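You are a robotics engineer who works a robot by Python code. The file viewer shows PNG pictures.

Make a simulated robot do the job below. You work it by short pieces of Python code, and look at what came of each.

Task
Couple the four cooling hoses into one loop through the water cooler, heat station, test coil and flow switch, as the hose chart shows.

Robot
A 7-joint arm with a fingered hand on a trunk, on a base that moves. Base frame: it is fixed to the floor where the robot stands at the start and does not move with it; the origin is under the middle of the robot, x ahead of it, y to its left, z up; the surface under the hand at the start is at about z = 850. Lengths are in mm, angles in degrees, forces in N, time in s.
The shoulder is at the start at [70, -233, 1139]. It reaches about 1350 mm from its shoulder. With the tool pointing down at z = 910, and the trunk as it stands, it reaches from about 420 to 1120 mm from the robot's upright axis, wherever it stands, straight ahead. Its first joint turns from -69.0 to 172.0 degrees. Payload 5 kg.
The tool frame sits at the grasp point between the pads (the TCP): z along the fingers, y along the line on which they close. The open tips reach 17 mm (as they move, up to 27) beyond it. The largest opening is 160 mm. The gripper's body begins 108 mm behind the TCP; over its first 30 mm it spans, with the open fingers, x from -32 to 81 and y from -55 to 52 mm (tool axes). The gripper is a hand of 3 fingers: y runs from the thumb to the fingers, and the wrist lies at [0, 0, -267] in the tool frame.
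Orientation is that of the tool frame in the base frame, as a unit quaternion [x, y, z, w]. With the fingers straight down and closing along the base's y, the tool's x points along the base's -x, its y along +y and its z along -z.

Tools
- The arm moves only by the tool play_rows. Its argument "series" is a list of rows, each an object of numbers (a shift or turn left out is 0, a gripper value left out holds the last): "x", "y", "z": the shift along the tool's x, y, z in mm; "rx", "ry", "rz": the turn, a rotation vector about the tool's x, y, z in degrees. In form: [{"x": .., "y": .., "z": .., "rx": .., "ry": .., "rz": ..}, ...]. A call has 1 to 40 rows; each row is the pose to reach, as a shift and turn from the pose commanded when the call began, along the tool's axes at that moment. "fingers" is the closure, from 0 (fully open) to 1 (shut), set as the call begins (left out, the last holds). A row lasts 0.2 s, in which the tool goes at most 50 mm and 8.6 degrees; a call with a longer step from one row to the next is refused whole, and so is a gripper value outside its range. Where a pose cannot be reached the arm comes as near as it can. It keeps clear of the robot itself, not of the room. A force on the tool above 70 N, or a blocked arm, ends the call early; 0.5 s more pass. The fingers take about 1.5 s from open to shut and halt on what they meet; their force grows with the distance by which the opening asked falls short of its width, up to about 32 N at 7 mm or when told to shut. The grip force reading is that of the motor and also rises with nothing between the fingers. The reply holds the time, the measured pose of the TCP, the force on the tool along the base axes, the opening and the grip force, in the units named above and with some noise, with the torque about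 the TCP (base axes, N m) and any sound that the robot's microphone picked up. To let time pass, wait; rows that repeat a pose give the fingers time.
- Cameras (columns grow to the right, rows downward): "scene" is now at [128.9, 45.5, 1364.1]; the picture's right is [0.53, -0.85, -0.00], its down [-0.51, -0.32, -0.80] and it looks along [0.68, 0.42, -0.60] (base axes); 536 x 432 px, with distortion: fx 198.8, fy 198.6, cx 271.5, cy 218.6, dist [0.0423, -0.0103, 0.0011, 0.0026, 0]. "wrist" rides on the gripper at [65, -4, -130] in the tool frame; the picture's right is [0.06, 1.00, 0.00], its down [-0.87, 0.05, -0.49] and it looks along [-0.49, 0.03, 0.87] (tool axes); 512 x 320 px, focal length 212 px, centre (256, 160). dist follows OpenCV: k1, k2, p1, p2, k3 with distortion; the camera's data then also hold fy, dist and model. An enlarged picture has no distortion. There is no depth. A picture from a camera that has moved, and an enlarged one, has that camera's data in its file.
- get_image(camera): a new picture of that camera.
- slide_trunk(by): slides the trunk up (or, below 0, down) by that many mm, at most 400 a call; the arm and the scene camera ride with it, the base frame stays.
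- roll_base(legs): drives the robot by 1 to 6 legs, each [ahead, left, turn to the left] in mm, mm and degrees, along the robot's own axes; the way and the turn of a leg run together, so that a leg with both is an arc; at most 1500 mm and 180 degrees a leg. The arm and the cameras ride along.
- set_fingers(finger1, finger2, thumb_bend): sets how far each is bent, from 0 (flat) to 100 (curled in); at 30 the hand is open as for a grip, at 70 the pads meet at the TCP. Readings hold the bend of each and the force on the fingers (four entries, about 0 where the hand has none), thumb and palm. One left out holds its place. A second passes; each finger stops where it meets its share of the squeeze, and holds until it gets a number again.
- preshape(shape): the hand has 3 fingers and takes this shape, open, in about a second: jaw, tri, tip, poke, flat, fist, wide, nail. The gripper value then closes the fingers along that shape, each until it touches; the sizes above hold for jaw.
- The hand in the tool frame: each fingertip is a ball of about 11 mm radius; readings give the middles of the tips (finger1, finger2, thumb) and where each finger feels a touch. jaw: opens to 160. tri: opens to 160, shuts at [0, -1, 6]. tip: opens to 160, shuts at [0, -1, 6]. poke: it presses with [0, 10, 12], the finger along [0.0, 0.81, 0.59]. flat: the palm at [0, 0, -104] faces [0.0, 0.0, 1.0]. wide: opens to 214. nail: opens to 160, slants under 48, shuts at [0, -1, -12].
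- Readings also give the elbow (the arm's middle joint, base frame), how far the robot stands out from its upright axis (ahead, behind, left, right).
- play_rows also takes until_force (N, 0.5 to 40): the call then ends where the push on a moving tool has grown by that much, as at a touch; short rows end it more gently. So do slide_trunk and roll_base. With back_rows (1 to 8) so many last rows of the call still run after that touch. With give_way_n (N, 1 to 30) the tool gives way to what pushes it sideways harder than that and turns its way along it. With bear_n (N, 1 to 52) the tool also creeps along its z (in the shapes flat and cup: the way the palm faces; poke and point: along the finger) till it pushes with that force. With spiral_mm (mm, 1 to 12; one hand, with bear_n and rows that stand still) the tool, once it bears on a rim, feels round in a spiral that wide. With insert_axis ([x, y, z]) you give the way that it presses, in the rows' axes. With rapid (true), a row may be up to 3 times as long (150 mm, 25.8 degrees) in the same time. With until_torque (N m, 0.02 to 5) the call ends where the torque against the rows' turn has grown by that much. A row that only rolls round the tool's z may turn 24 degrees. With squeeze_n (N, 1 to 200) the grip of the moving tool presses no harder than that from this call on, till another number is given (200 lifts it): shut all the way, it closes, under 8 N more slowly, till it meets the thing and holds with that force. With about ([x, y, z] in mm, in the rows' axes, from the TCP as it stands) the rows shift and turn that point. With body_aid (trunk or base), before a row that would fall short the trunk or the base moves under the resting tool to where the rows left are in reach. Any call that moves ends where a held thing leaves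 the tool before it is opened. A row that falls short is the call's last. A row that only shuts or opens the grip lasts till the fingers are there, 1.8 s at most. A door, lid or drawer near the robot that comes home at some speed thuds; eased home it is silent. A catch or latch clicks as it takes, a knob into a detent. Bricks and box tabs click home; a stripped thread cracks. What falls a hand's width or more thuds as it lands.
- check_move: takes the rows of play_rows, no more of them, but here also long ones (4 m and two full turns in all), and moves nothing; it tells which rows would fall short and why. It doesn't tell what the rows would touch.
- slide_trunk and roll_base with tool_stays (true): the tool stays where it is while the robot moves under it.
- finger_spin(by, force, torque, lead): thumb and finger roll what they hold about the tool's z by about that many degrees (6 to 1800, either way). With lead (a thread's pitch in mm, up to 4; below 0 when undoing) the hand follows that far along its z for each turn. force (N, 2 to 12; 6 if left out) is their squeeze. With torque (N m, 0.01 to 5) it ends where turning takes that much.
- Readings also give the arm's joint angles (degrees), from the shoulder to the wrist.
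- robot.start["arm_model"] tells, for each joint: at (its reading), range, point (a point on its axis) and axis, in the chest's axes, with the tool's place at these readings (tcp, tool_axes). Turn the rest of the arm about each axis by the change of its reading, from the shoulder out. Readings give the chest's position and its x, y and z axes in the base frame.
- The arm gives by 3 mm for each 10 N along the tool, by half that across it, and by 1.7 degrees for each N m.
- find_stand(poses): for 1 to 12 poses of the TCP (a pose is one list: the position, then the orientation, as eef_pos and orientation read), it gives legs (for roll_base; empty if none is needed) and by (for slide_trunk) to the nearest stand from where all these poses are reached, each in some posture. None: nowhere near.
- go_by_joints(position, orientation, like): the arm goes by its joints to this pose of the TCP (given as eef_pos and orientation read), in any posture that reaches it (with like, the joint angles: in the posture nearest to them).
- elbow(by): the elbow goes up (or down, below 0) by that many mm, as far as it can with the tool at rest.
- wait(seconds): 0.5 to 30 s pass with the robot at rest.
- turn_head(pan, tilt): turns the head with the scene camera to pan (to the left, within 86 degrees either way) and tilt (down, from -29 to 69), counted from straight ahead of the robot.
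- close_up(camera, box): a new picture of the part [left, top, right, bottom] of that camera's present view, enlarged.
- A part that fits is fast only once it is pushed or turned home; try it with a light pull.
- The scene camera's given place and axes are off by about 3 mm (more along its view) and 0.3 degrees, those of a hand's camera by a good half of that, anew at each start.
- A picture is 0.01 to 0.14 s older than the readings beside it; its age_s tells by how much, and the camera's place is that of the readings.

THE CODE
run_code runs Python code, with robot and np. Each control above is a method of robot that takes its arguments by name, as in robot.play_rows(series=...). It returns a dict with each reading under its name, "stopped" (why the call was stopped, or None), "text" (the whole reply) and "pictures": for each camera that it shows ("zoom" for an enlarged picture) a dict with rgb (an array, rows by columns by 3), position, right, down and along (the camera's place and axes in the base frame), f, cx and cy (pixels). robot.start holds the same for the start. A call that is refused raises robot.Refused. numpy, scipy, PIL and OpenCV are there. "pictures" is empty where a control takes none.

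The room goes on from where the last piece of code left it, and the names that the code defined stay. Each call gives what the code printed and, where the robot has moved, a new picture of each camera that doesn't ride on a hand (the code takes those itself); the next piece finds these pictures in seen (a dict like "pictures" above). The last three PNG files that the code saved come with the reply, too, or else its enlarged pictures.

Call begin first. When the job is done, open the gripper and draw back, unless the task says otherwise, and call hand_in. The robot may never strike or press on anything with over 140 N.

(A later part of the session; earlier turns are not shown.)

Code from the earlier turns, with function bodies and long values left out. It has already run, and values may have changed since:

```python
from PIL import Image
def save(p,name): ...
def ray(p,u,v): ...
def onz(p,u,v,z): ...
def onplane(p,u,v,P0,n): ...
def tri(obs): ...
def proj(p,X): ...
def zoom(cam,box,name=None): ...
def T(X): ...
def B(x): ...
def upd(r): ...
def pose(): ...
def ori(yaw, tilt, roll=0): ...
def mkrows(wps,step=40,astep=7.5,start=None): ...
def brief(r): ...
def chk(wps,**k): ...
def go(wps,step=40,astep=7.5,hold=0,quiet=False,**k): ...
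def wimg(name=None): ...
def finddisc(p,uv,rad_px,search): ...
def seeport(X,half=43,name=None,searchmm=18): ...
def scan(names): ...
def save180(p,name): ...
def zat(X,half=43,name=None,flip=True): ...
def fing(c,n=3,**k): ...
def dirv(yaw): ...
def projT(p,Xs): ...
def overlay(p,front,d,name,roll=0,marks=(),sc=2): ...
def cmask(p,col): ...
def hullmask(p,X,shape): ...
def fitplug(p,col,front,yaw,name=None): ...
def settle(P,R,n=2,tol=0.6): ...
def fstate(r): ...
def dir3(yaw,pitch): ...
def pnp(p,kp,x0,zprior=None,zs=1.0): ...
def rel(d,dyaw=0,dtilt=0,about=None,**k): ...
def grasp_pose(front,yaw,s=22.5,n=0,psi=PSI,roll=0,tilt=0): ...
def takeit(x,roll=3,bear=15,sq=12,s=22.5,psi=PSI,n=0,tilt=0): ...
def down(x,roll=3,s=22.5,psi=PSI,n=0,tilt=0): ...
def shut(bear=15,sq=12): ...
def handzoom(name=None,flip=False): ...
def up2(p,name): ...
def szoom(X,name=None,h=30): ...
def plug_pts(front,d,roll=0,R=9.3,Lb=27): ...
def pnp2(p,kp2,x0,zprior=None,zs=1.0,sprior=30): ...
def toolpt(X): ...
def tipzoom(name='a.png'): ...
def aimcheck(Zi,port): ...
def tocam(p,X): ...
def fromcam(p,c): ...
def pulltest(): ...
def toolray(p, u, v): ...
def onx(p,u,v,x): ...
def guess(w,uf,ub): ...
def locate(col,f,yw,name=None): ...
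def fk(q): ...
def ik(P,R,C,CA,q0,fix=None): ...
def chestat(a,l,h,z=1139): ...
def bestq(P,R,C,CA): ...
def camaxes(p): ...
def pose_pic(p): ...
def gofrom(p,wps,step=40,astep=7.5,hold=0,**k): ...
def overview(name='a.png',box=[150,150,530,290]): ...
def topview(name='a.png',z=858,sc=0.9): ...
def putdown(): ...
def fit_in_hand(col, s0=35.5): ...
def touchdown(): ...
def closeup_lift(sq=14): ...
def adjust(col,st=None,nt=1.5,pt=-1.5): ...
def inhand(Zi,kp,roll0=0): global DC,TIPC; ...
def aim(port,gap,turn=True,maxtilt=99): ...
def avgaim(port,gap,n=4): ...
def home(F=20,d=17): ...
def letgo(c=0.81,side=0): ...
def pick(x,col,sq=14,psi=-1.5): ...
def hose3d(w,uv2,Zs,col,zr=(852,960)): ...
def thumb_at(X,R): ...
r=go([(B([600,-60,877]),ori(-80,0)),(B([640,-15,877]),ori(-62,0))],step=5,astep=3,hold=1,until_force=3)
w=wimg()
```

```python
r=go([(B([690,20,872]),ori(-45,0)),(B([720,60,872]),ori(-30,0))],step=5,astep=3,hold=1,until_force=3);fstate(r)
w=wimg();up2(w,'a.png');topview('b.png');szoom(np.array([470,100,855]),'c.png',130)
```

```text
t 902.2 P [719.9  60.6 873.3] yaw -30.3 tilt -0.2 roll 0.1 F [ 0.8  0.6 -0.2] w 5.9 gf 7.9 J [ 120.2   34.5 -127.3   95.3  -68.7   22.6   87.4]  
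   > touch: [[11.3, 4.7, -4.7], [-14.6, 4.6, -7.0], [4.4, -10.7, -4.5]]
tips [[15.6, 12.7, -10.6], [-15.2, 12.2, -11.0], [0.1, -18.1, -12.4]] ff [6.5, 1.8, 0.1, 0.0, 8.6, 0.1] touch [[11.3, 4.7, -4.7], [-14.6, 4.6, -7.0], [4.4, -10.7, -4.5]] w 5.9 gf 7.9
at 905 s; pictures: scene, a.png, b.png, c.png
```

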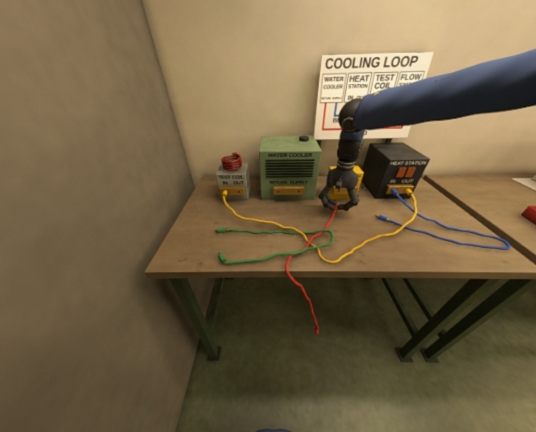

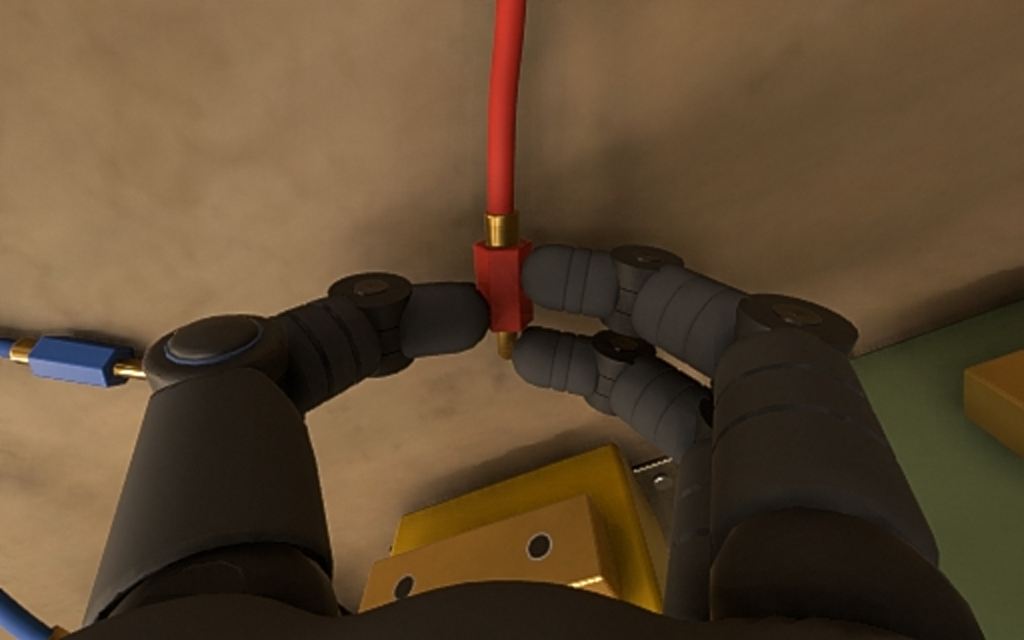

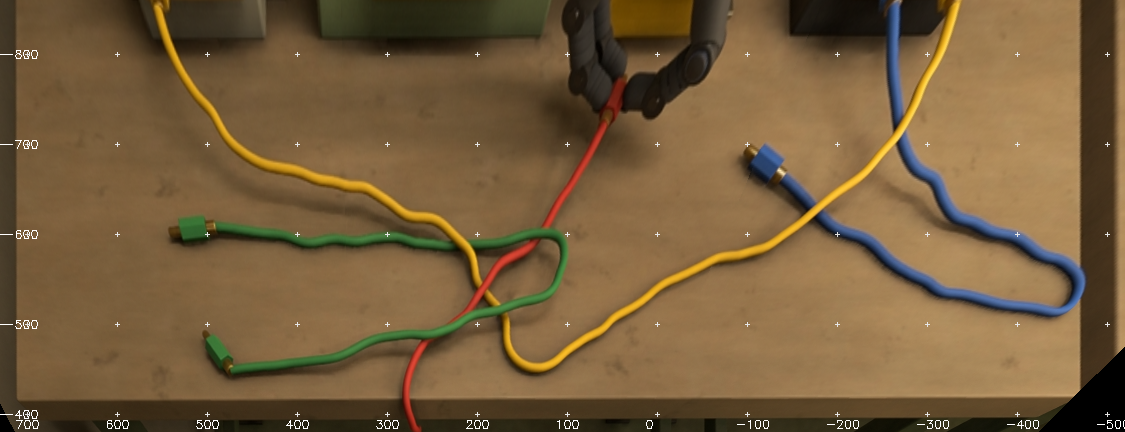

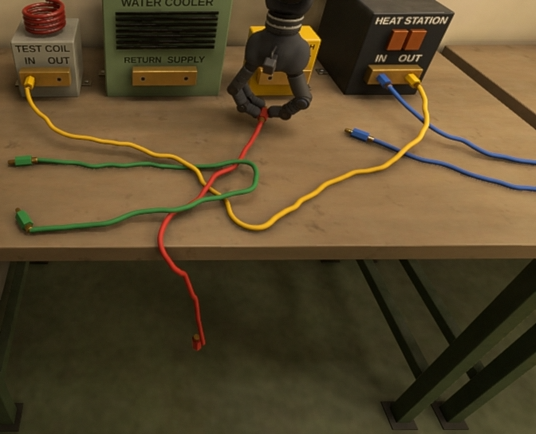

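```python
r=upd(robot.wait(seconds=3));print(T(r['mean force']));fstate(r)
Image.fromarray(handzoom()['rgb']).save('a.png')
szoom(np.array([520,200,855]),'b.png',70)
szoom(np.array([400,200,650]),'c.png',200)
```

```text
[-0.3  0.2 -0.3]
tips [[15.6, 12.7, -10.6], [-15.2, 12.2, -11.0], [0.1, -18.1, -12.4]] ff [6.5, 1.8, 0.0, 0.0, 8.6, 0.0] touch [[10.7, 5.3, -3.8], [-14.9, 4.5, -6.7], [4.1, -9.9, -3.7]] w 5.9 gf 7.8
Traceback (most recent call last):
  File "code133", line 4, in <module>
    szoom(np.array([400,200,650]),'c.png',200)
    ~~~~~^^^^^^^^^^^^^^^^^^^^^^^^^^^^^^^^^^^^^
  File "code44", line 9, in szoom
    return zoom('scene',[uv[0]-h,uv[1]-h*.8,uv[0]+h,uv[1]+h*.8],name)
  File "code3", line 31, in zoom
    p=robot.close_up(camera=cam,box=[int(round(b)) for b in box])['pictures']['zoom']
      ~~~~~~~~~~~~~~^^^^^^^^^^^^^^^^^^^^^^^^^^^^^^^^^^^^^^^^^^^^^
Refused: 471 is not a number from 0 to 432
at 912 s; pictures: scene, a.png, b.png
```

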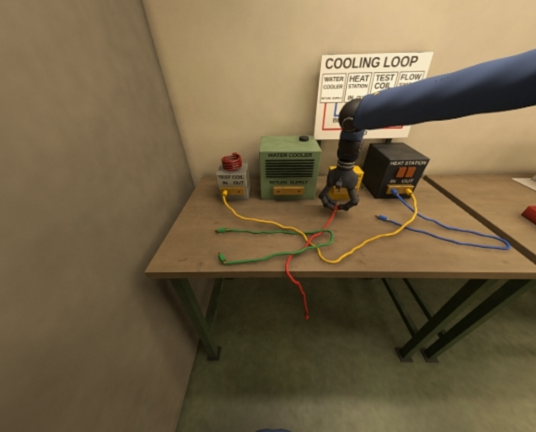

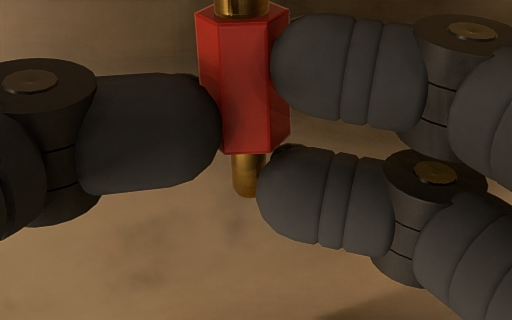

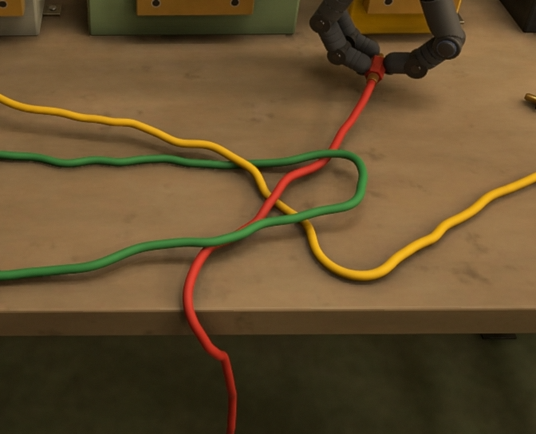

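```python
r=go([(B([705,10,878]),ori(-42,0)),(B([690,-60,888]),ori(-56,0))],step=4,astep=2,hold=1,until_force=2.5);fstate(r)
w=wimg();up2(w,'a.png');topview('b.png');szoom(np.array([470,130,850]),'c.png',130)
```

```text
t 922.8 P [689.9 -60.3 885.8] yaw -55.8 tilt -0.2 roll 0.5 F [-0.7 -0.6 -0.4] w 5.1 gf 7.7 J [ 122.9   45.4 -128.2   97.5  -73.3   20.3  103.4]  
   > touch: [[10.6, 4.9, -3.2], [-15.0, 2.3, -6.0], [3.1, -8.8, -5.3]]
tips [[15.6, 12.7, -10.6], [-15.5, 9.9, -11.0], [0.1, -18.1, -12.4]] ff [6.5, 1.5, 0.0, 0.1, 6.7, 0.1] touch [[10.6, 4.9, -3.2], [-15.0, 2.3, -6.0], [3.1, -8.8, -5.3]] w 5.1 gf 7.7
at 924 s; pictures: scene, a.png, b.png, c.png
```

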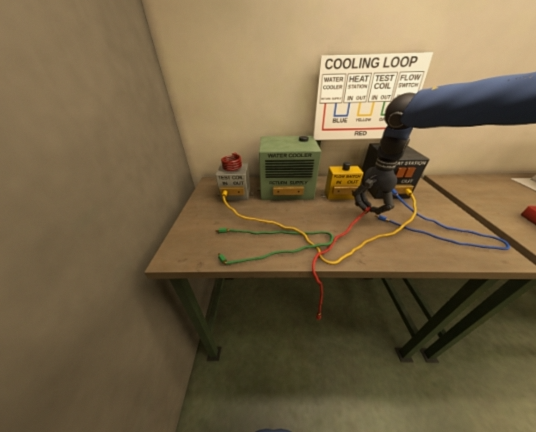

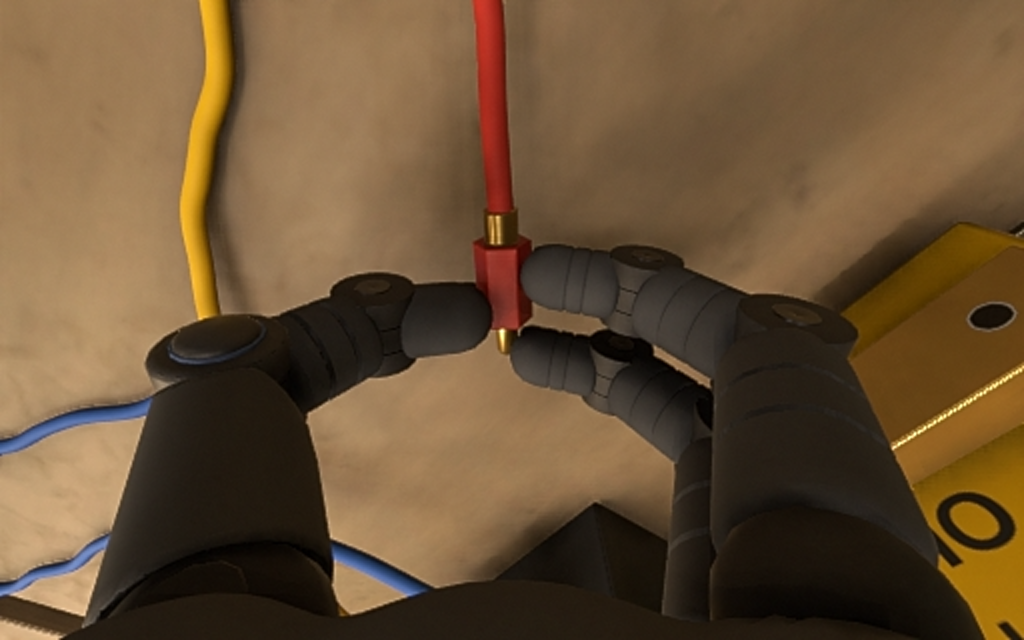

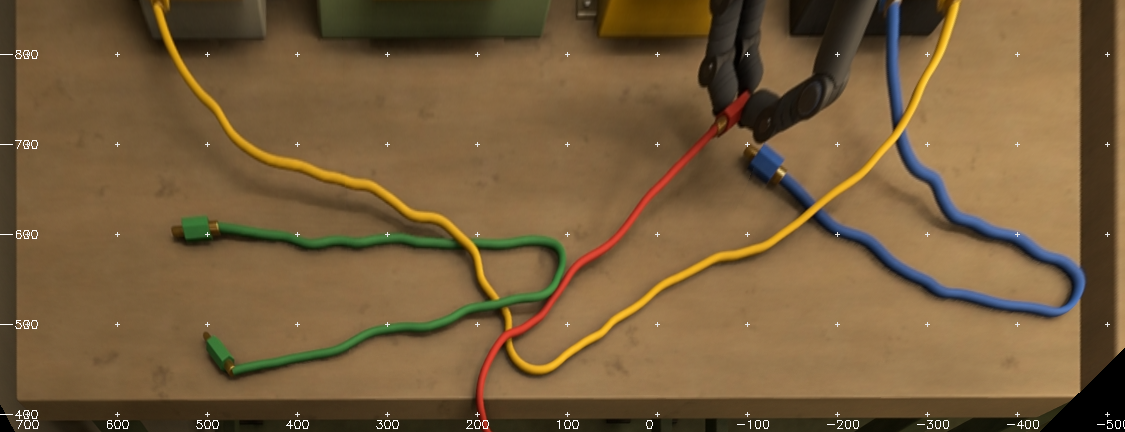

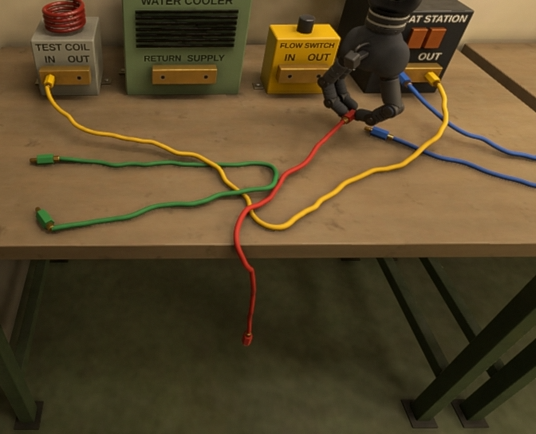

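```python
r=go([(B([712,0,868]),ori(-38,0,0.5))],step=6,astep=3,until_force=3);fstate(r)
r=rel([0,0,-20],step=2,until_force=4);fstate(r)
ims=[handzoom()['rgb']]
r=upd(robot.play_rows(series=[dict(z=0)]*6,bear_n=8));brief(r);fstate(r)
ims.append(handzoom()['rgb'])
Image.fromarray(np.hstack(ims)).save('a.png')
```

```text
t 926.9 P [712.4  -0.  868.6] yaw -38.6 tilt -0.1 roll 0.2 F [1.3 0.5 0. ] w 5.7 gf 8.1 J [ 120.3   39.7 -127.8   95.7  -70.3   20.9   90.6]  
   > touch: [[9.9, 4.5, -2.8], [-15.3, 3.2, -6.3], [3.8, -10.1, -5.4]]
tips [[15.6, 12.7, -10.6], [-15.5, 9.9, -11.0], [0.1, -18.1, -12.4]] ff [5.9, 1.4, 0.0, 0.0, 7.5, 0.0] touch [[9.9, 4.5, -2.8], [-15.3, 3.2, -6.3], [3.8, -10.1, -5.4]] w 5.7 gf 8.1
t 929.3 P [713.1   0.2 854.1] yaw -38.6 tilt -0.2 roll 0.3 F [-0.7  0.1  1. ] w 6.2 gf 8.2 J [ 119.1   39.8 -127.6   95.6  -69.7   20.    90.7] STOP stopped in row 10: the force on the tool changed by as much as was asked; the commanded pose now lies on the row's line, as far along as the tool got
   > touch: [[10.5, 5.0, -4.9], [-14.4, 2.8, -5.6], [3.0, -8.8, -6.1]]
tips [[14.9, 13.4, -11.9], [-15.5, 9.9, -11.0], [0.3, -18.3, -13.9]] ff [8.0, 1.5, 0.0, 0.0, 9.3, 0.1] touch [[10.5, 5.0, -4.9], [-14.4, 2.8, -5.6], [3.0, -8.8, -6.1]] w 6.2 gf 8.2
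t 930.7 P [713.7   0.2 853.8] yaw -38.6 tilt -0.2 roll 0.3 F [ 0.1 -1.   8. ] w 6.9 gf 8.3 J [ 118.9   39.8 -127.5   95.6  -69.7   19.8   90.7]  
   > touch: [[11.4, 4.9, -5.2], [-14.4, 2.7, -7.1], [2.6, -10.4, -5.6]]
tips [[14.9, 13.4, -11.9], [-15.2, 11.2, -12.1], [0.3, -18.3, -13.9]] ff [7.7, 3.0, 0.0, 0.0, 11.7, 0.0] touch [[11.4, 4.9, -5.2], [-14.4, 2.7, -7.1], [2.6, -10.4, -5.6]] w 6.9 gf 8.3
at 931 s; pictures: scene, a.png
```

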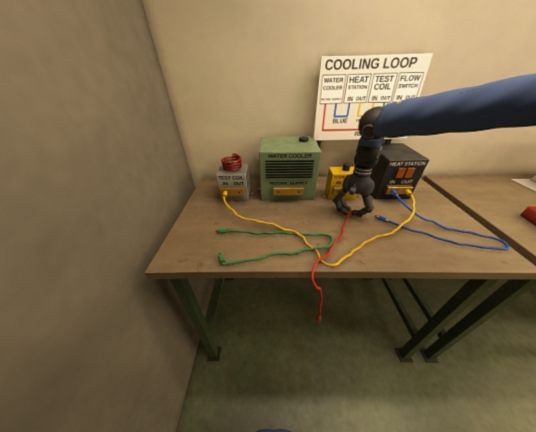

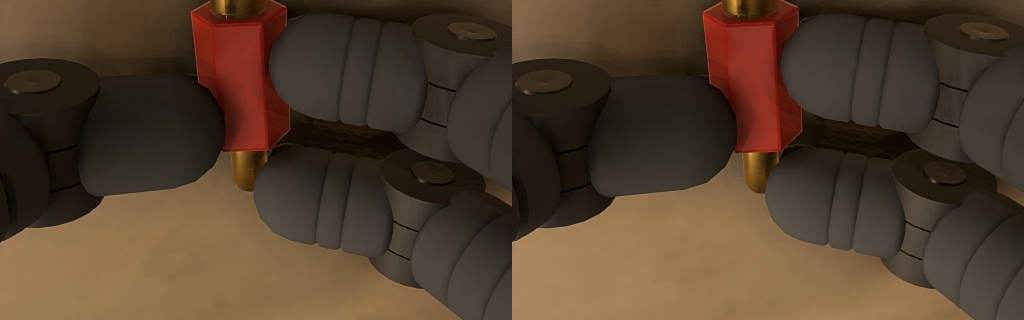

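```python
ims=[]
r=upd(robot.play_rows(series=[dict(z=0)]*10,fingers=1.0,squeeze_n=2,bear_n=11));brief(r);fstate(r)
ims.append(handzoom()['rgb'])
Image.fromarray(np.hstack(ims)).save('a.png')
```

```text
t 932.9 P [712.5   0.8 853.3] yaw -38.5 tilt -0.3 roll 0.4 F [-0.2 -1.  11.1] w 8.3 gf 2.0 J [ 118.7   39.7 -127.5   95.4  -69.7   19.9   90.7]  
   > touch: [[13.0, 3.7, -6.9], [-14.8, 2.8, -9.0], [1.9, -10.0, -9.6]]
tips [[15.1, 11.9, -12.4], [-15.0, 11.6, -11.8], [0.3, -18.3, -13.9]] ff [5.2, 0.4, 0.0, 0.1, 9.0, 0.0] touch [[13.0, 3.7, -6.9], [-14.8, 2.8, -9.0], [1.9, -10.0, -9.6]] w 8.3 gf 2.0
at 933 s; pictures: scene, a.png
```

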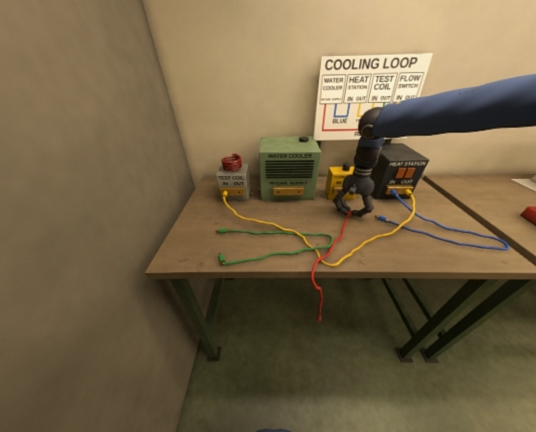

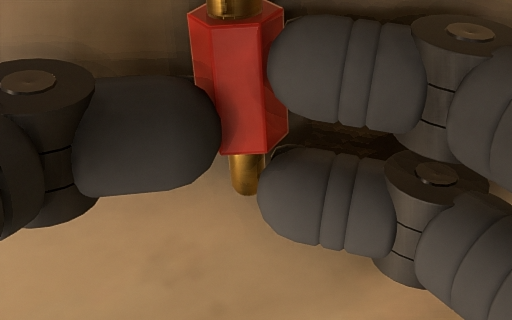

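```python
r=upd(robot.play_rows(series=[dict(z=0)]*12,fingers=1.0,squeeze_n=1.5,bear_n=13));brief(r);fstate(r)
Image.fromarray(handzoom()['rgb']).save('a.png')
```

```text
t 935.5 P [712.7   1.1 851.7] yaw -38.5 tilt -0.3 roll 0.4 F [-1.3 -0.7 13.4] w 9.1 gf 1.2 J [ 118.7   39.7 -127.4   95.4  -69.7   19.9   90.7]  
   > touch: [[14.5, 3.3, -8.7], [-14.0, 2.9, -7.6], [1.2, -9.9, -10.3]]
tips [[14.8, 11.6, -13.3], [-15.0, 11.6, -11.8], [0.1, -19.3, -15.1]] ff [5.9, 0.7, 0.1, 0.0, 8.3, 0.1] touch [[14.5, 3.3, -8.7], [-14.0, 2.9, -7.6], [1.2, -9.9, -10.3]] w 9.1 gf 1.2
at 936 s; pictures: scene, a.png
```

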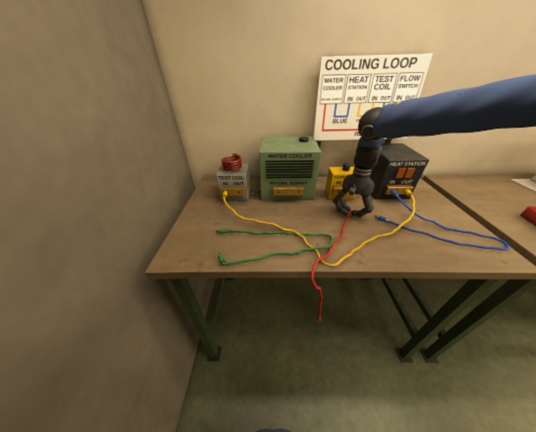

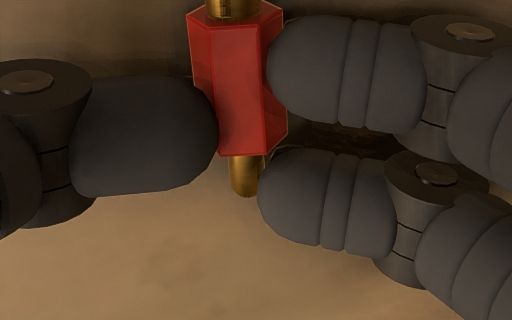

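```python
UP=[([735,10,950],-30,22),([760,30,1050],-22,38),([790,50,1150],-15,48),([810,70,1300],-10,58),([810,80,1450],-8,68),([780,80,1560],-8,75)]
print(chk([(B(p),ori(y,t)) for p,y,t in UP]))
r=upd(robot.play_rows(series=[dict(z=0)]*7,fingers=1.0,squeeze_n=5,bear_n=6)); fstate(r)
r=rel([0,0,12],step=1.5,hold=1);fstate(r)
for q in [9,12]:
    r=upd(robot.play_rows(series=[dict(z=0)]*6,fingers=1.0,squeeze_n=q));fstate(r)
Image.fromarray(handzoom()['rgb']).save('a.png')
```

```text
21 every row is in reach
fingertips at the last pose, as now bent (base frame): [[678.0, 365.0, 1543.0], [687.0, 367.0, 1572.0], [687.0, 336.0, 1559.0]]
{'stopped': None, 'text': 'every row is in reach\nfingertips at the last pose, as now bent (base frame): [[678.0, 365.0, 1543.0], [687.0, 367.0, 1572.0], [687.0, 336.0, 1559.0]]', 'every row is in reach': '', 'fingertips at the last pose, as now bent (base frame)': [[678.0, 365.0, 1543.0], [687.0, 367.0, 1572.0], [687.0, 336.0, 1559.0]], 'pictures': {}}
tips [[15.0, 11.9, -13.3], [-14.8, 10.8, -12.3], [-0.4, -17.7, -13.6]] ff [4.7, 1.9, 0.0, 0.1, 7.4, 0.0] touch [[13.6, 4.8, -6.7], [-14.7, 3.1, -7.1], [2.3, -10.2, -7.8]] w 6.9 gf 5.3
t 939.1 P [712.7  -0.1 864. ] yaw -38.5 tilt -0.2 roll 0.3 F [ 0.6 -0.4  0.1] w 5.1 gf 5.1 J [ 119.4   39.9 -126.9   95.6  -70.6   20.3   90.5]  
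   > touch: [[10.7, 4.9, -4.7], [-14.8, 4.0, -4.7], [2.3, -9.9, -6.1]]
tips [[15.8, 11.3, -11.6], [-14.8, 10.8, -12.3], [0.1, -19.2, -13.4]] ff [3.6, 1.2, 0.1, 0.0, 4.2, 0.0] touch [[10.7, 4.9, -4.7], [-14.8, 4.0, -4.7], [2.3, -9.9, -6.1]] w 5.1 gf 5.1
tips [[15.8, 11.3, -11.6], [-14.8, 10.8, -12.3], [0.2, -18.1, -13.1]] ff [6.0, 2.8, 0.0, 0.0, 8.4, 0.0] touch [[10.8, 5.2, -3.5], [-15.3, 3.0, -4.3], [4.6, -10.1, -4.1]] w 5.3 gf 8.8
tips [[15.8, 11.3, -11.6], [-14.8, 10.8, -12.3], [0.2, -18.1, -13.1]] ff [7.8, 3.7, 0.0, 0.1, 10.9, 0.0] touch [[10.6, 5.4, -4.3], [-14.7, 2.9, -3.8], [5.3, -9.9, -3.9]] w 4.8 gf 12.2
at 942 s; pictures: scene, a.png
```

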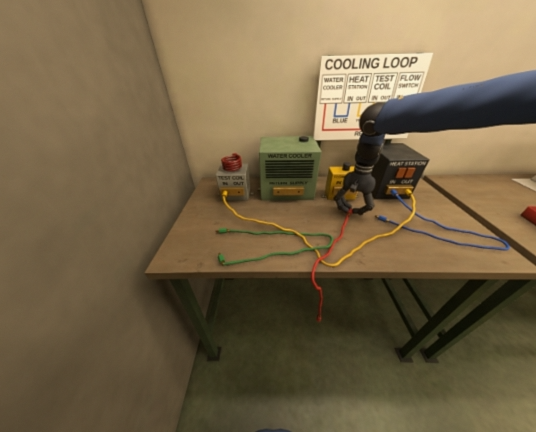

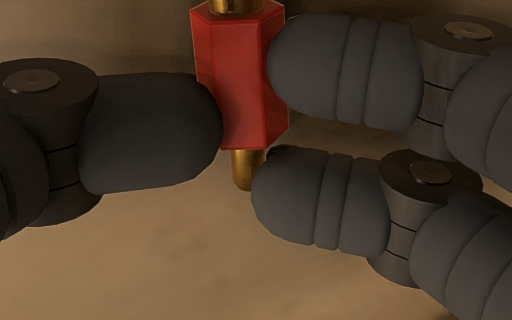

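```python
r=go([(B(p),ori(y,t)) for p,y,t in UP[:2]],step=9,astep=2.5);fstate(r)
ims=[handzoom()['rgb']]
Image.fromarray(np.hstack(ims)).save('a.png')
szoom(np.array([520,130,850]),'c.png',130)
```

```text
t 946.6 P [ 760.9   32.4 1049.9] yaw -21.8 tilt 38.2 roll -0.2 F [-1.1  0.7 -0.6] w 4.5 gf 12.2 J [ 134.1   37.1 -126.5  111.   -71.    -9.3   89.3]  
   > touch: [[12.2, 5.0, -4.4], [-13.7, 3.6, -4.1], [5.2, -9.9, -3.6]]
tips [[15.8, 11.3, -11.6], [-15.4, 11.0, -11.1], [0.2, -18.1, -13.1]] ff [9.4, 2.7, 0.1, 0.1, 10.9, 0.0] touch [[12.2, 5.0, -4.4], [-13.7, 3.6, -4.1], [5.2, -9.9, -3.6]] w 4.5 gf 12.2
at 947 s; pictures: scene, a.png, c.png
```

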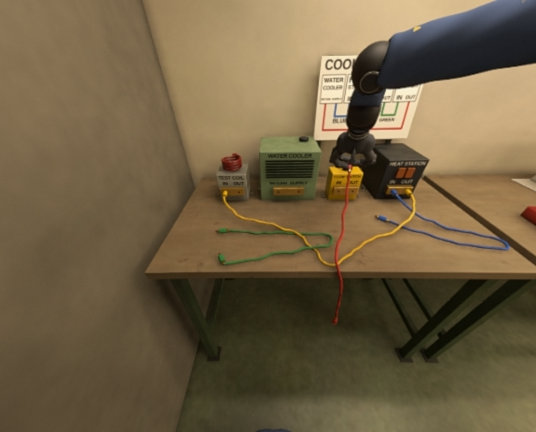

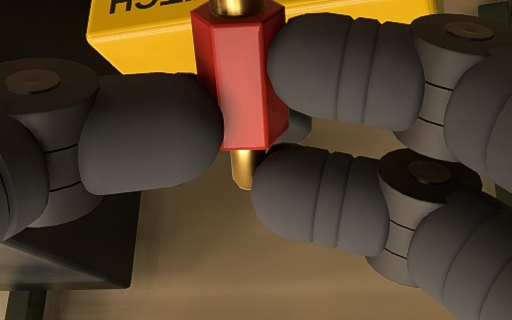

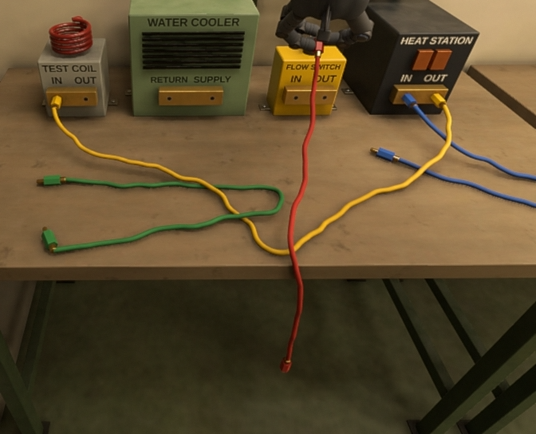

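```python
r=go([(B(p),ori(y,t)) for p,y,t in UP[2:4]],step=10,astep=2.5);fstate(r)
ims=[handzoom()['rgb']]
Image.fromarray(np.hstack(ims)).save('a.png')
szoom(np.array([520,130,900]),'c.png',150)
```

```text
t 954.1 P [ 810.4   70.5 1299.2] yaw -9.9 tilt 57.8 roll 0.3 F [-0.3 -0.2 -0.6] w 4.3 gf 12.2 J [ 145.1   36.9 -121.6  105.7  -66.2  -13.8   73.5]  
   > touch: [[12.3, 5.1, -4.1], [-14.4, 2.9, -5.1], [4.9, -10.2, -3.9]]
tips [[15.8, 11.3, -11.6], [-15.4, 11.0, -11.1], [0.2, -18.1, -13.1]] ff [10.1, 3.3, 0.1, 0.1, 12.3, 0.1] touch [[12.3, 5.1, -4.1], [-14.4, 2.9, -5.1], [4.9, -10.2, -3.9]] w 4.3 gf 12.2
at 955 s; pictures: scene, a.png, c.png
```

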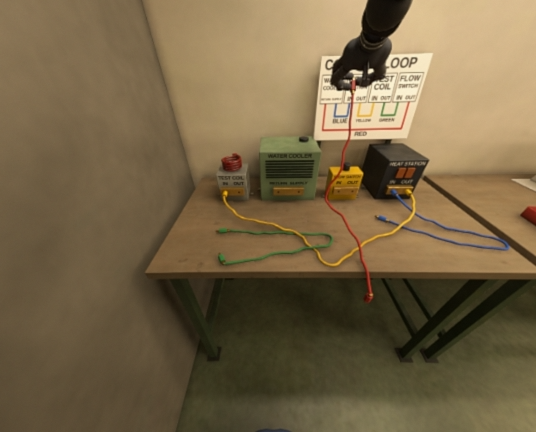

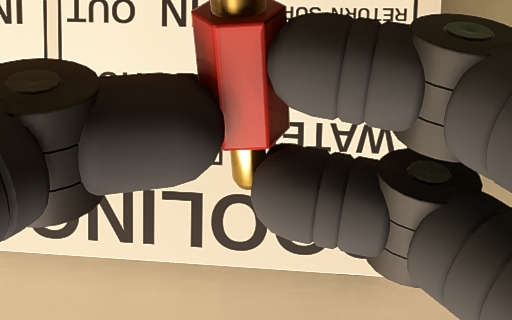

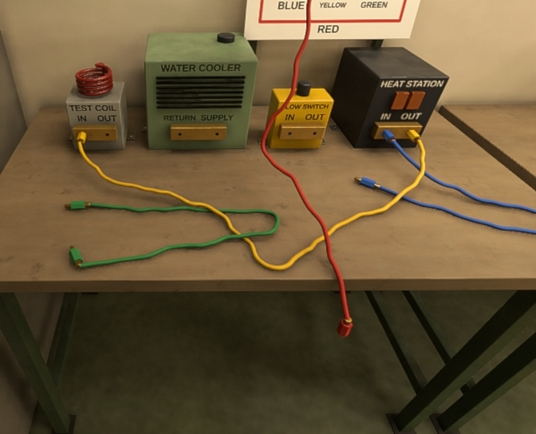

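```python
r=go([(B([825,80,1450]),ori(-8,66))],step=7,astep=2.5,until_force=3);fstate(r)
ims=[handzoom()['rgb']]
Image.fromarray(np.hstack(ims)).save('a.png')
szoom(np.array([560,100,900]),'c.png',150)
```

```text
t 963.5 P [ 823.8   79.1 1449.8] yaw -8.3 tilt 66.1 roll -0.5 F [-0.6 -0.3 -0.7] w 4.0 gf 12.0 J [ 150.1   34.3 -119.3   97.2  -65.1  -12.4   65.8]  
   > touch: [[11.2, 5.1, -3.9], [-15.0, 2.9, -4.7], [5.0, -9.6, -3.7]]
tips [[15.8, 11.3, -11.6], [-15.4, 11.0, -11.1], [0.2, -18.1, -13.1]] ff [11.1, 2.8, 0.0, 0.1, 12.1, 0.0] touch [[11.2, 5.1, -3.9], [-15.0, 2.9, -4.7], [5.0, -9.6, -3.7]] w 4.0 gf 12.0
at 964 s; pictures: scene, a.png, c.png
```

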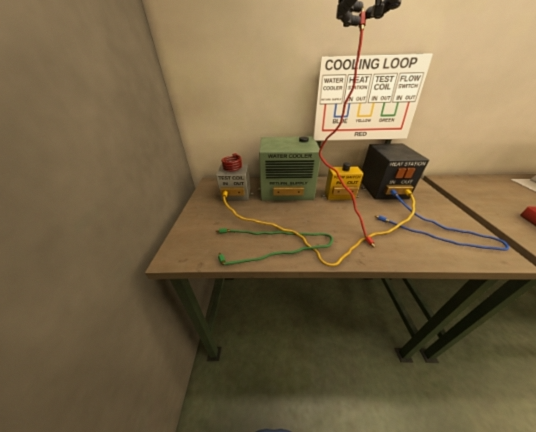

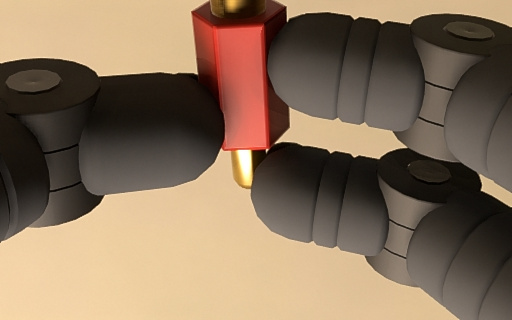

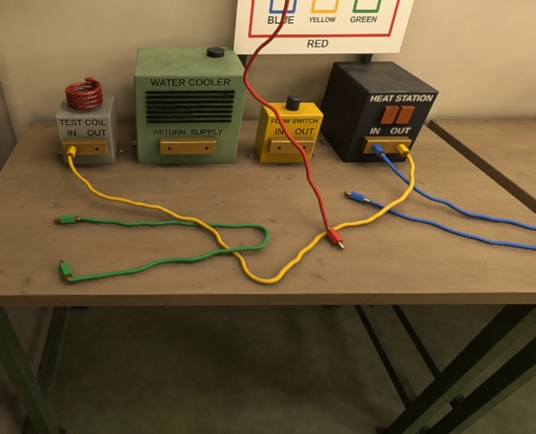

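```python
Zs=zoom('scene',[280,10,420,270],'a.png')
M=cmask(Zs,'red');print(M.shape)
P,R=pose();F1=T(P+R@np.array([33,0,-6]));print('ferrule1',F1, projT(Zs,F1[None]))
topview('b.png')
```

```text
(434, 536)
ferrule1 [ 805.1   81.6 1422.1] [[282.4  34.3]]
at 964 s; pictures: a.png, b.png
```

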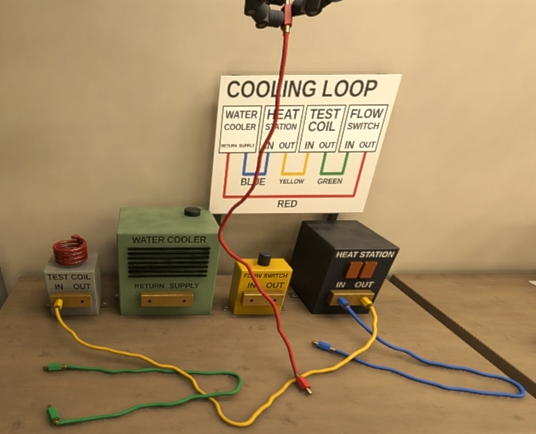

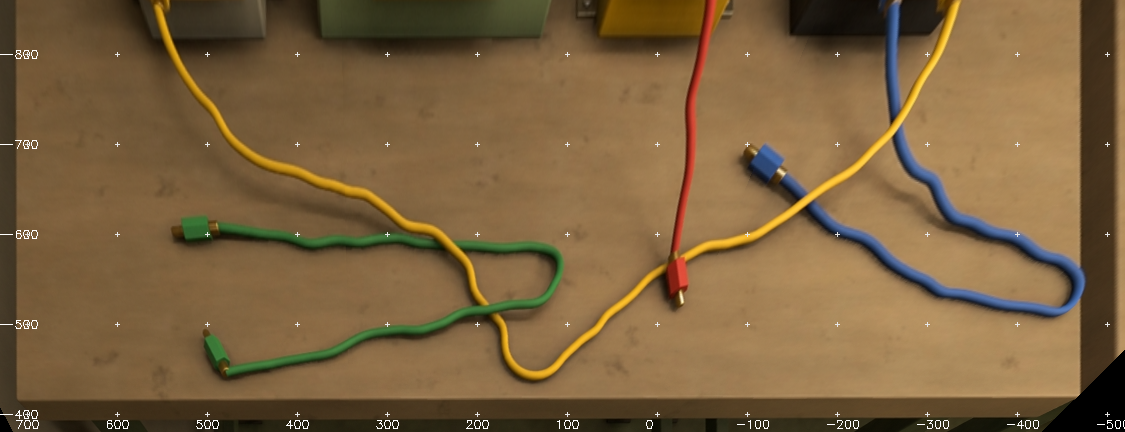

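```python
o,d=ray(Zs,221,238);F2=T(onz(Zs,298,376,868));print(F2)
for t in range(600,1001,50):
    X=T(o+d/np.linalg.norm(d)*t);print(t,X,round(np.linalg.norm(X-F1)),round(np.linalg.norm(X-F2)))
```

```text
[563.7 -13.1 868. ]
600 [ 583.6  189.2 1159.1] 360 355
650 [ 629.2  177.9 1142. ] 344 340
700 [ 674.8  166.6 1125. ] 335 333
750 [ 720.4  155.3 1107.9] 334 332
800 [ 766.1  144.  1090.9] 339 340
850 [ 811.7  132.7 1073.8] 352 354
900 [ 857.3  121.4 1056.8] 371 374
950 [ 902.9  110.1 1039.7] 396 400
1000 [ 948.6   98.8 1022.7] 425 430
at 964 s; pictures: none, as the robot has not moved
```

```python
def natpose(F1,F2,frac=0.85):
    F1=np.array(F1,float);c=F1-F2;L=np.linalg.norm(c);c/=L
    p=np.array([-0.15,1,0.]);p-=c*(p@c);p/=np.linalg.norm(p);n=np.cross(c,p)
    al=np.arccos(L/2/340)*frac
    d=np.cos(al)*c-np.sin(al)*p
    X=-d;Z=-n;Y=np.cross(Z,X)
    Rb=np.stack([B(X),B(Y),B(Z)],1)
    return B(F1+d*33-n*6),Rb
DN=[natpose(f,F2,k) for f,k in [((780,70,1330),0.45),((745,58,1200),0.7),((720,50,1080),0.8),((700,45,980),0.9),((688,42,915),0.95)]]
for P_,R_ in DN: print(T(P_),'d',np.round(T(-R_[:,0]),2),'z',np.round(T(R_[:,2]),2))
print(chk(DN+[(B([685,10,872]),ori(-66,0))])['text'])
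```

```text
[ 800.4   65.7 1356.3] d [ 0.5 -0.1  0.9] z [ 0.9  0.1 -0.4]
[ 766.5   43.3 1221.2] d [ 0.5 -0.5  0.7] z [ 0.9  0.1 -0.5]
[ 742.3   29.8 1094.8] d [ 0.5 -0.6  0.6] z [ 0.8  0.1 -0.6]
[722.4  21.  986.9] d [ 0.6 -0.7  0.3] z [ 0.6  0.1 -0.8]
[709.9  16.6 915. ] d [ 0.6 -0.8  0.2] z [ 0.3  0.1 -0.9]
21 every row is in reach
fingertips at the last pose, as now bent (base frame): [[634.0, 275.0, 883.0], [655.0, 253.0, 883.0], [623.0, 243.0, 885.0]]
every row is in reach
fingertips at the last pose, as now bent (base frame): [[634.0, 275.0, 883.0], [655.0, 253.0, 883.0], [623.0, 243.0, 885.0]]
at 964 s; pictures: scene
```

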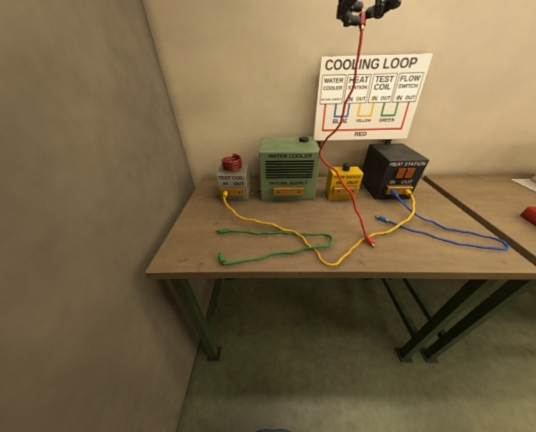

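```python
r=go(DN[:2],step=10,astep=2.5);fstate(r)
Image.fromarray(handzoom()['rgb']).save('a.png')
szoom(np.array([620,130,950]),'c.png',130)
```

```text
t 969.0 P [ 767.7   44.4 1220.6] yaw -8.9 tilt 59.1 roll 28.1 F [ 0.2 -0.5 -0.9] w 3.9 gf 11.6 J [ 139.7   55.1 -118.2  117.7  -52.3  -17.6   83.9]  
   > touch: [[12.4, 4.8, -4.5], [-15.4, 3.9, -5.2], [4.0, -9.2, -4.5]]
tips [[15.8, 11.3, -11.6], [-15.4, 11.0, -11.1], [0.2, -18.1, -13.1]] ff [10.2, 3.5, 0.1, 0.0, 12.8, 0.0] touch [[12.4, 4.8, -4.5], [-15.4, 3.9, -5.2], [4.0, -9.2, -4.5]] w 3.9 gf 11.6
at 969 s; pictures: scene, a.png, c.png
```

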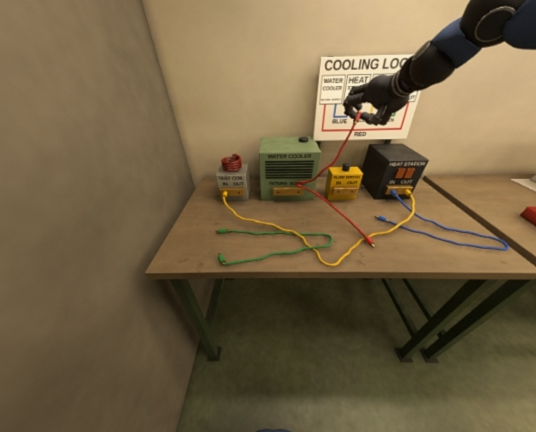

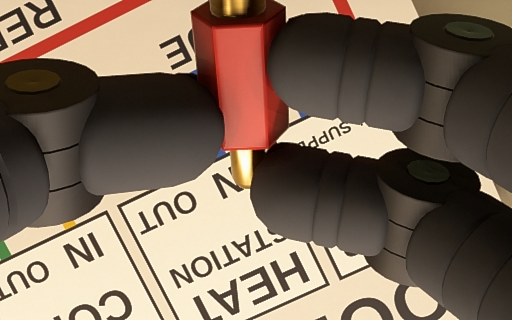

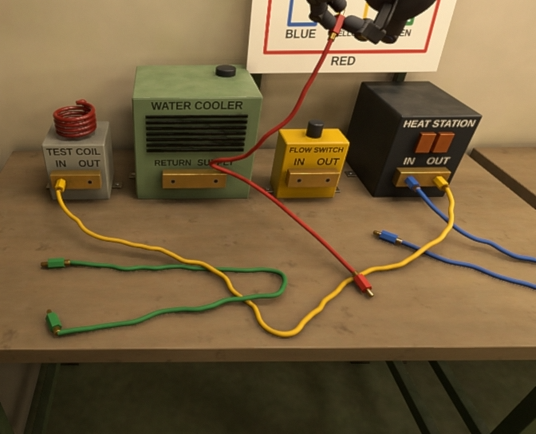

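```python
r=go(DN[2:4],step=9,astep=2.5);fstate(r)
Image.fromarray(handzoom()['rgb']).save('a.png')
szoom(np.array([620,130,900]),'c.png',130)
```

```text
t 975.2 P [721.4  19.5 986.9] yaw -39.8 tilt 27.4 roll 30.0 F [-0.7 -0.4 -0.5] w 3.9 gf 12.2 J [ 130.    54.8 -124.1  119.   -56.2  -11.2  107.2]  
   > touch: [[10.9, 4.2, -4.6], [-14.8, 3.0, -4.1], [3.9, -9.8, -5.0]]
tips [[15.8, 11.3, -11.6], [-15.2, 10.2, -10.8], [0.2, -18.1, -13.1]] ff [9.6, 3.7, 0.1, 0.1, 12.6, 0.0] touch [[10.9, 4.2, -4.6], [-14.8, 3.0, -4.1], [3.9, -9.8, -5.0]] w 3.9 gf 12.2
at 975 s; pictures: scene, a.png, c.png
```

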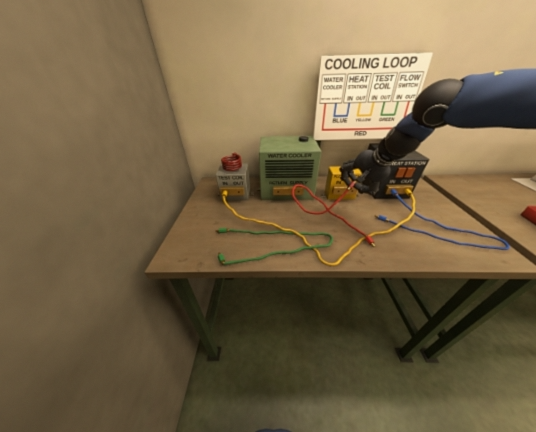

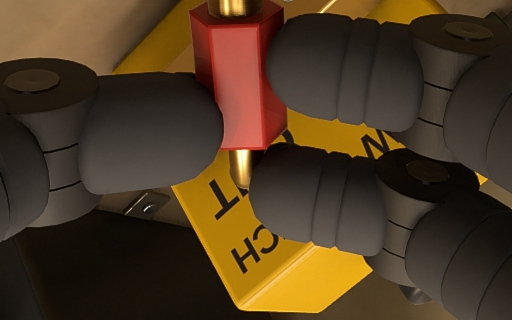

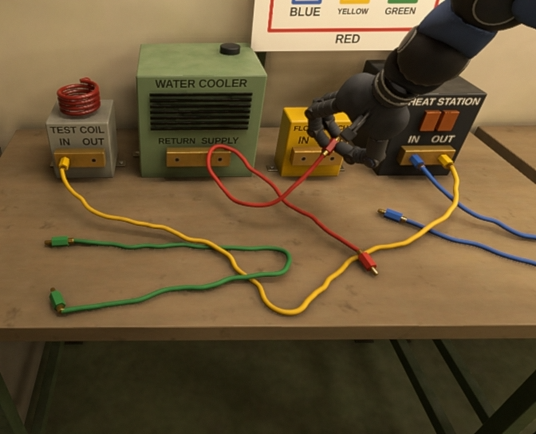

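```python
w=wimg();up2(w,'a.png')
Zs=zoom('scene',[275,165,385,255],'b.png')
```

```text
at 975 s; pictures: a.png, b.png
```

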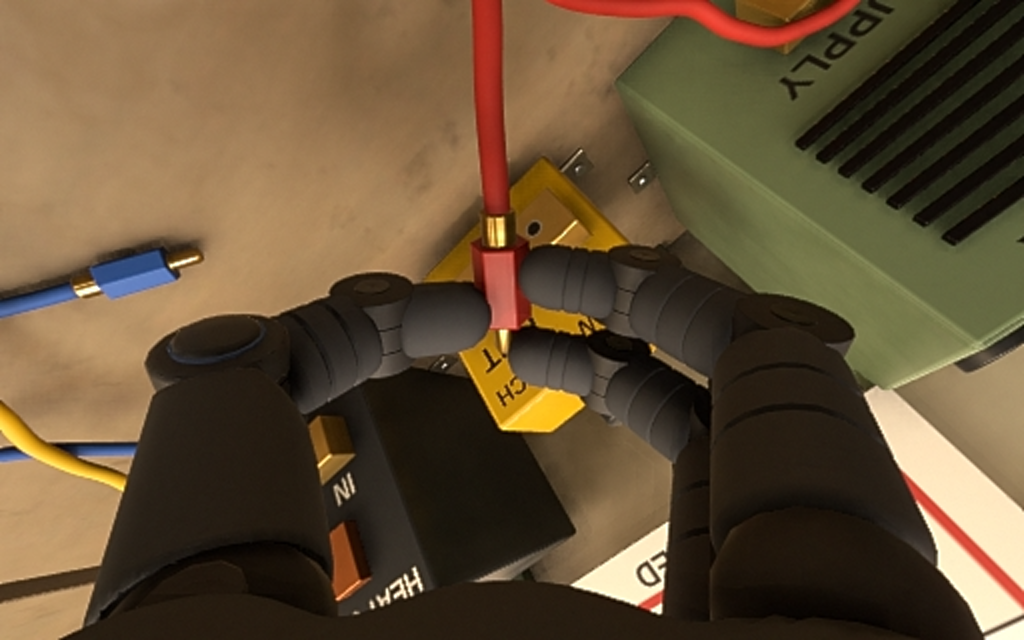

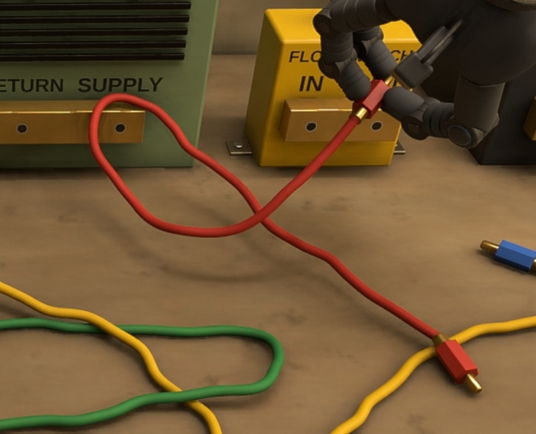

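```python
wps=[(B([700,70,1120]),ori(-25,45,15)),(B([640,200,1240]),ori(-12,58,0)),(B([570,320,1250]),ori(-10,62,0))]
print(chk(wps)['text'])
r=go(wps,step=13,astep=2.5);fstate(r)
Image.fromarray(handzoom()['rgb']).save('a.png')
szoom(np.array([620,160,900]),'c.png',130)
```

```text
13 every row is in reach
fingertips at the last pose, as now bent (base frame): [[398.0, 511.0, 1242.0], [412.0, 511.0, 1269.0], [409.0, 482.0, 1256.0]]
every row is in reach
fingertips at the last pose, as now bent (base frame): [[398.0, 511.0, 1242.0], [412.0, 511.0, 1269.0], [409.0, 482.0, 1256.0]]
t 983.4 P [ 570.4  318.1 1251.1] yaw -9.6 tilt 62.2 roll 0.2 F [ 0.9 -0.5 -0.8] w 3.6 gf 12.0 J [ 158.8   10.7 -115.8  130.5  -74.5   -6.4  121.9]  
   > touch: [[11.3, 5.2, -4.3], [-14.6, 3.5, -4.4], [3.7, -9.1, -3.9]]
tips [[15.8, 11.3, -11.6], [-15.2, 10.2, -10.8], [0.2, -18.1, -13.1]] ff [8.0, 4.4, 0.1, 0.0, 12.8, 0.1] touch [[11.3, 5.2, -4.3], [-14.6, 3.5, -4.4], [3.7, -9.1, -3.9]] w 3.6 gf 12.0
at 984 s; pictures: scene, a.png, c.png
```

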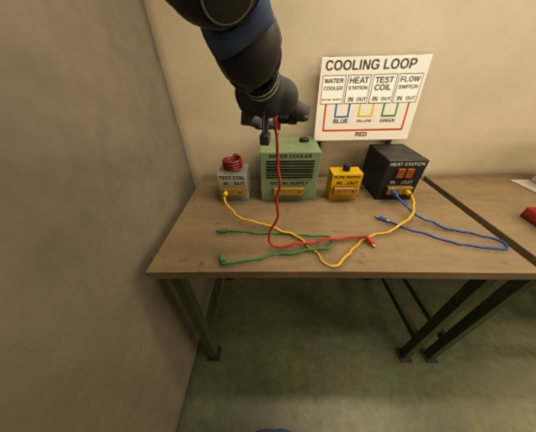

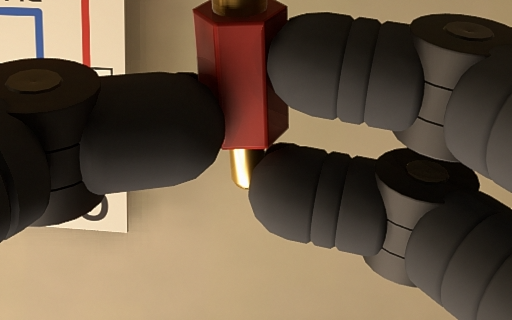

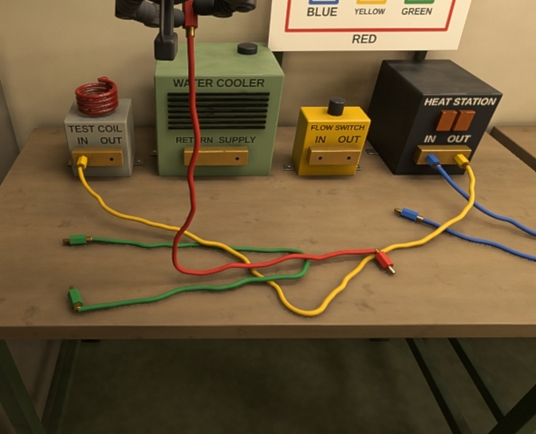

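```python
wps=[(B([690,250,1180]),ori(-22,52,0)),(B([735,150,1060]),ori(-38,35,0)),(B([720,70,960]),ori(-52,18,0))]
print(chk(wps)['text'])
r=go(wps,step=12,astep=2.5);fstate(r)
Image.fromarray(handzoom()['rgb']).save('a.png')
szoom(np.array([620,160,900]),'c.png',130)
```

```text
13 every row is in reach
fingertips at the last pose, as now bent (base frame): [[635.0, 341.0, 965.0], [659.0, 325.0, 975.0], [631.0, 309.0, 972.0]]
every row is in reach
fingertips at the last pose, as now bent (base frame): [[635.0, 341.0, 965.0], [659.0, 325.0, 975.0], [631.0, 309.0, 972.0]]
t 992.6 P [717.2  70.5 959.5] yaw -52.4 tilt 17.8 roll -0.4 F [0.7 0.2 0.1] w 3.6 gf 12.3 J [ 130.8   26.8 -132.7  102.8  -71.1   14.7  118.6]  
   > touch: [[11.9, 5.6, -3.7], [-15.1, 3.6, -5.3], [3.6, -9.9, -3.4]]
tips [[15.8, 11.3, -11.6], [-15.2, 10.2, -10.8], [0.2, -18.1, -13.1]] ff [9.1, 4.1, 0.0, 0.0, 13.3, 0.0] touch [[11.9, 5.6, -3.7], [-15.1, 3.6, -5.3], [3.6, -9.9, -3.4]] w 3.6 gf 12.3
at 993 s; pictures: scene, a.png, c.png
```

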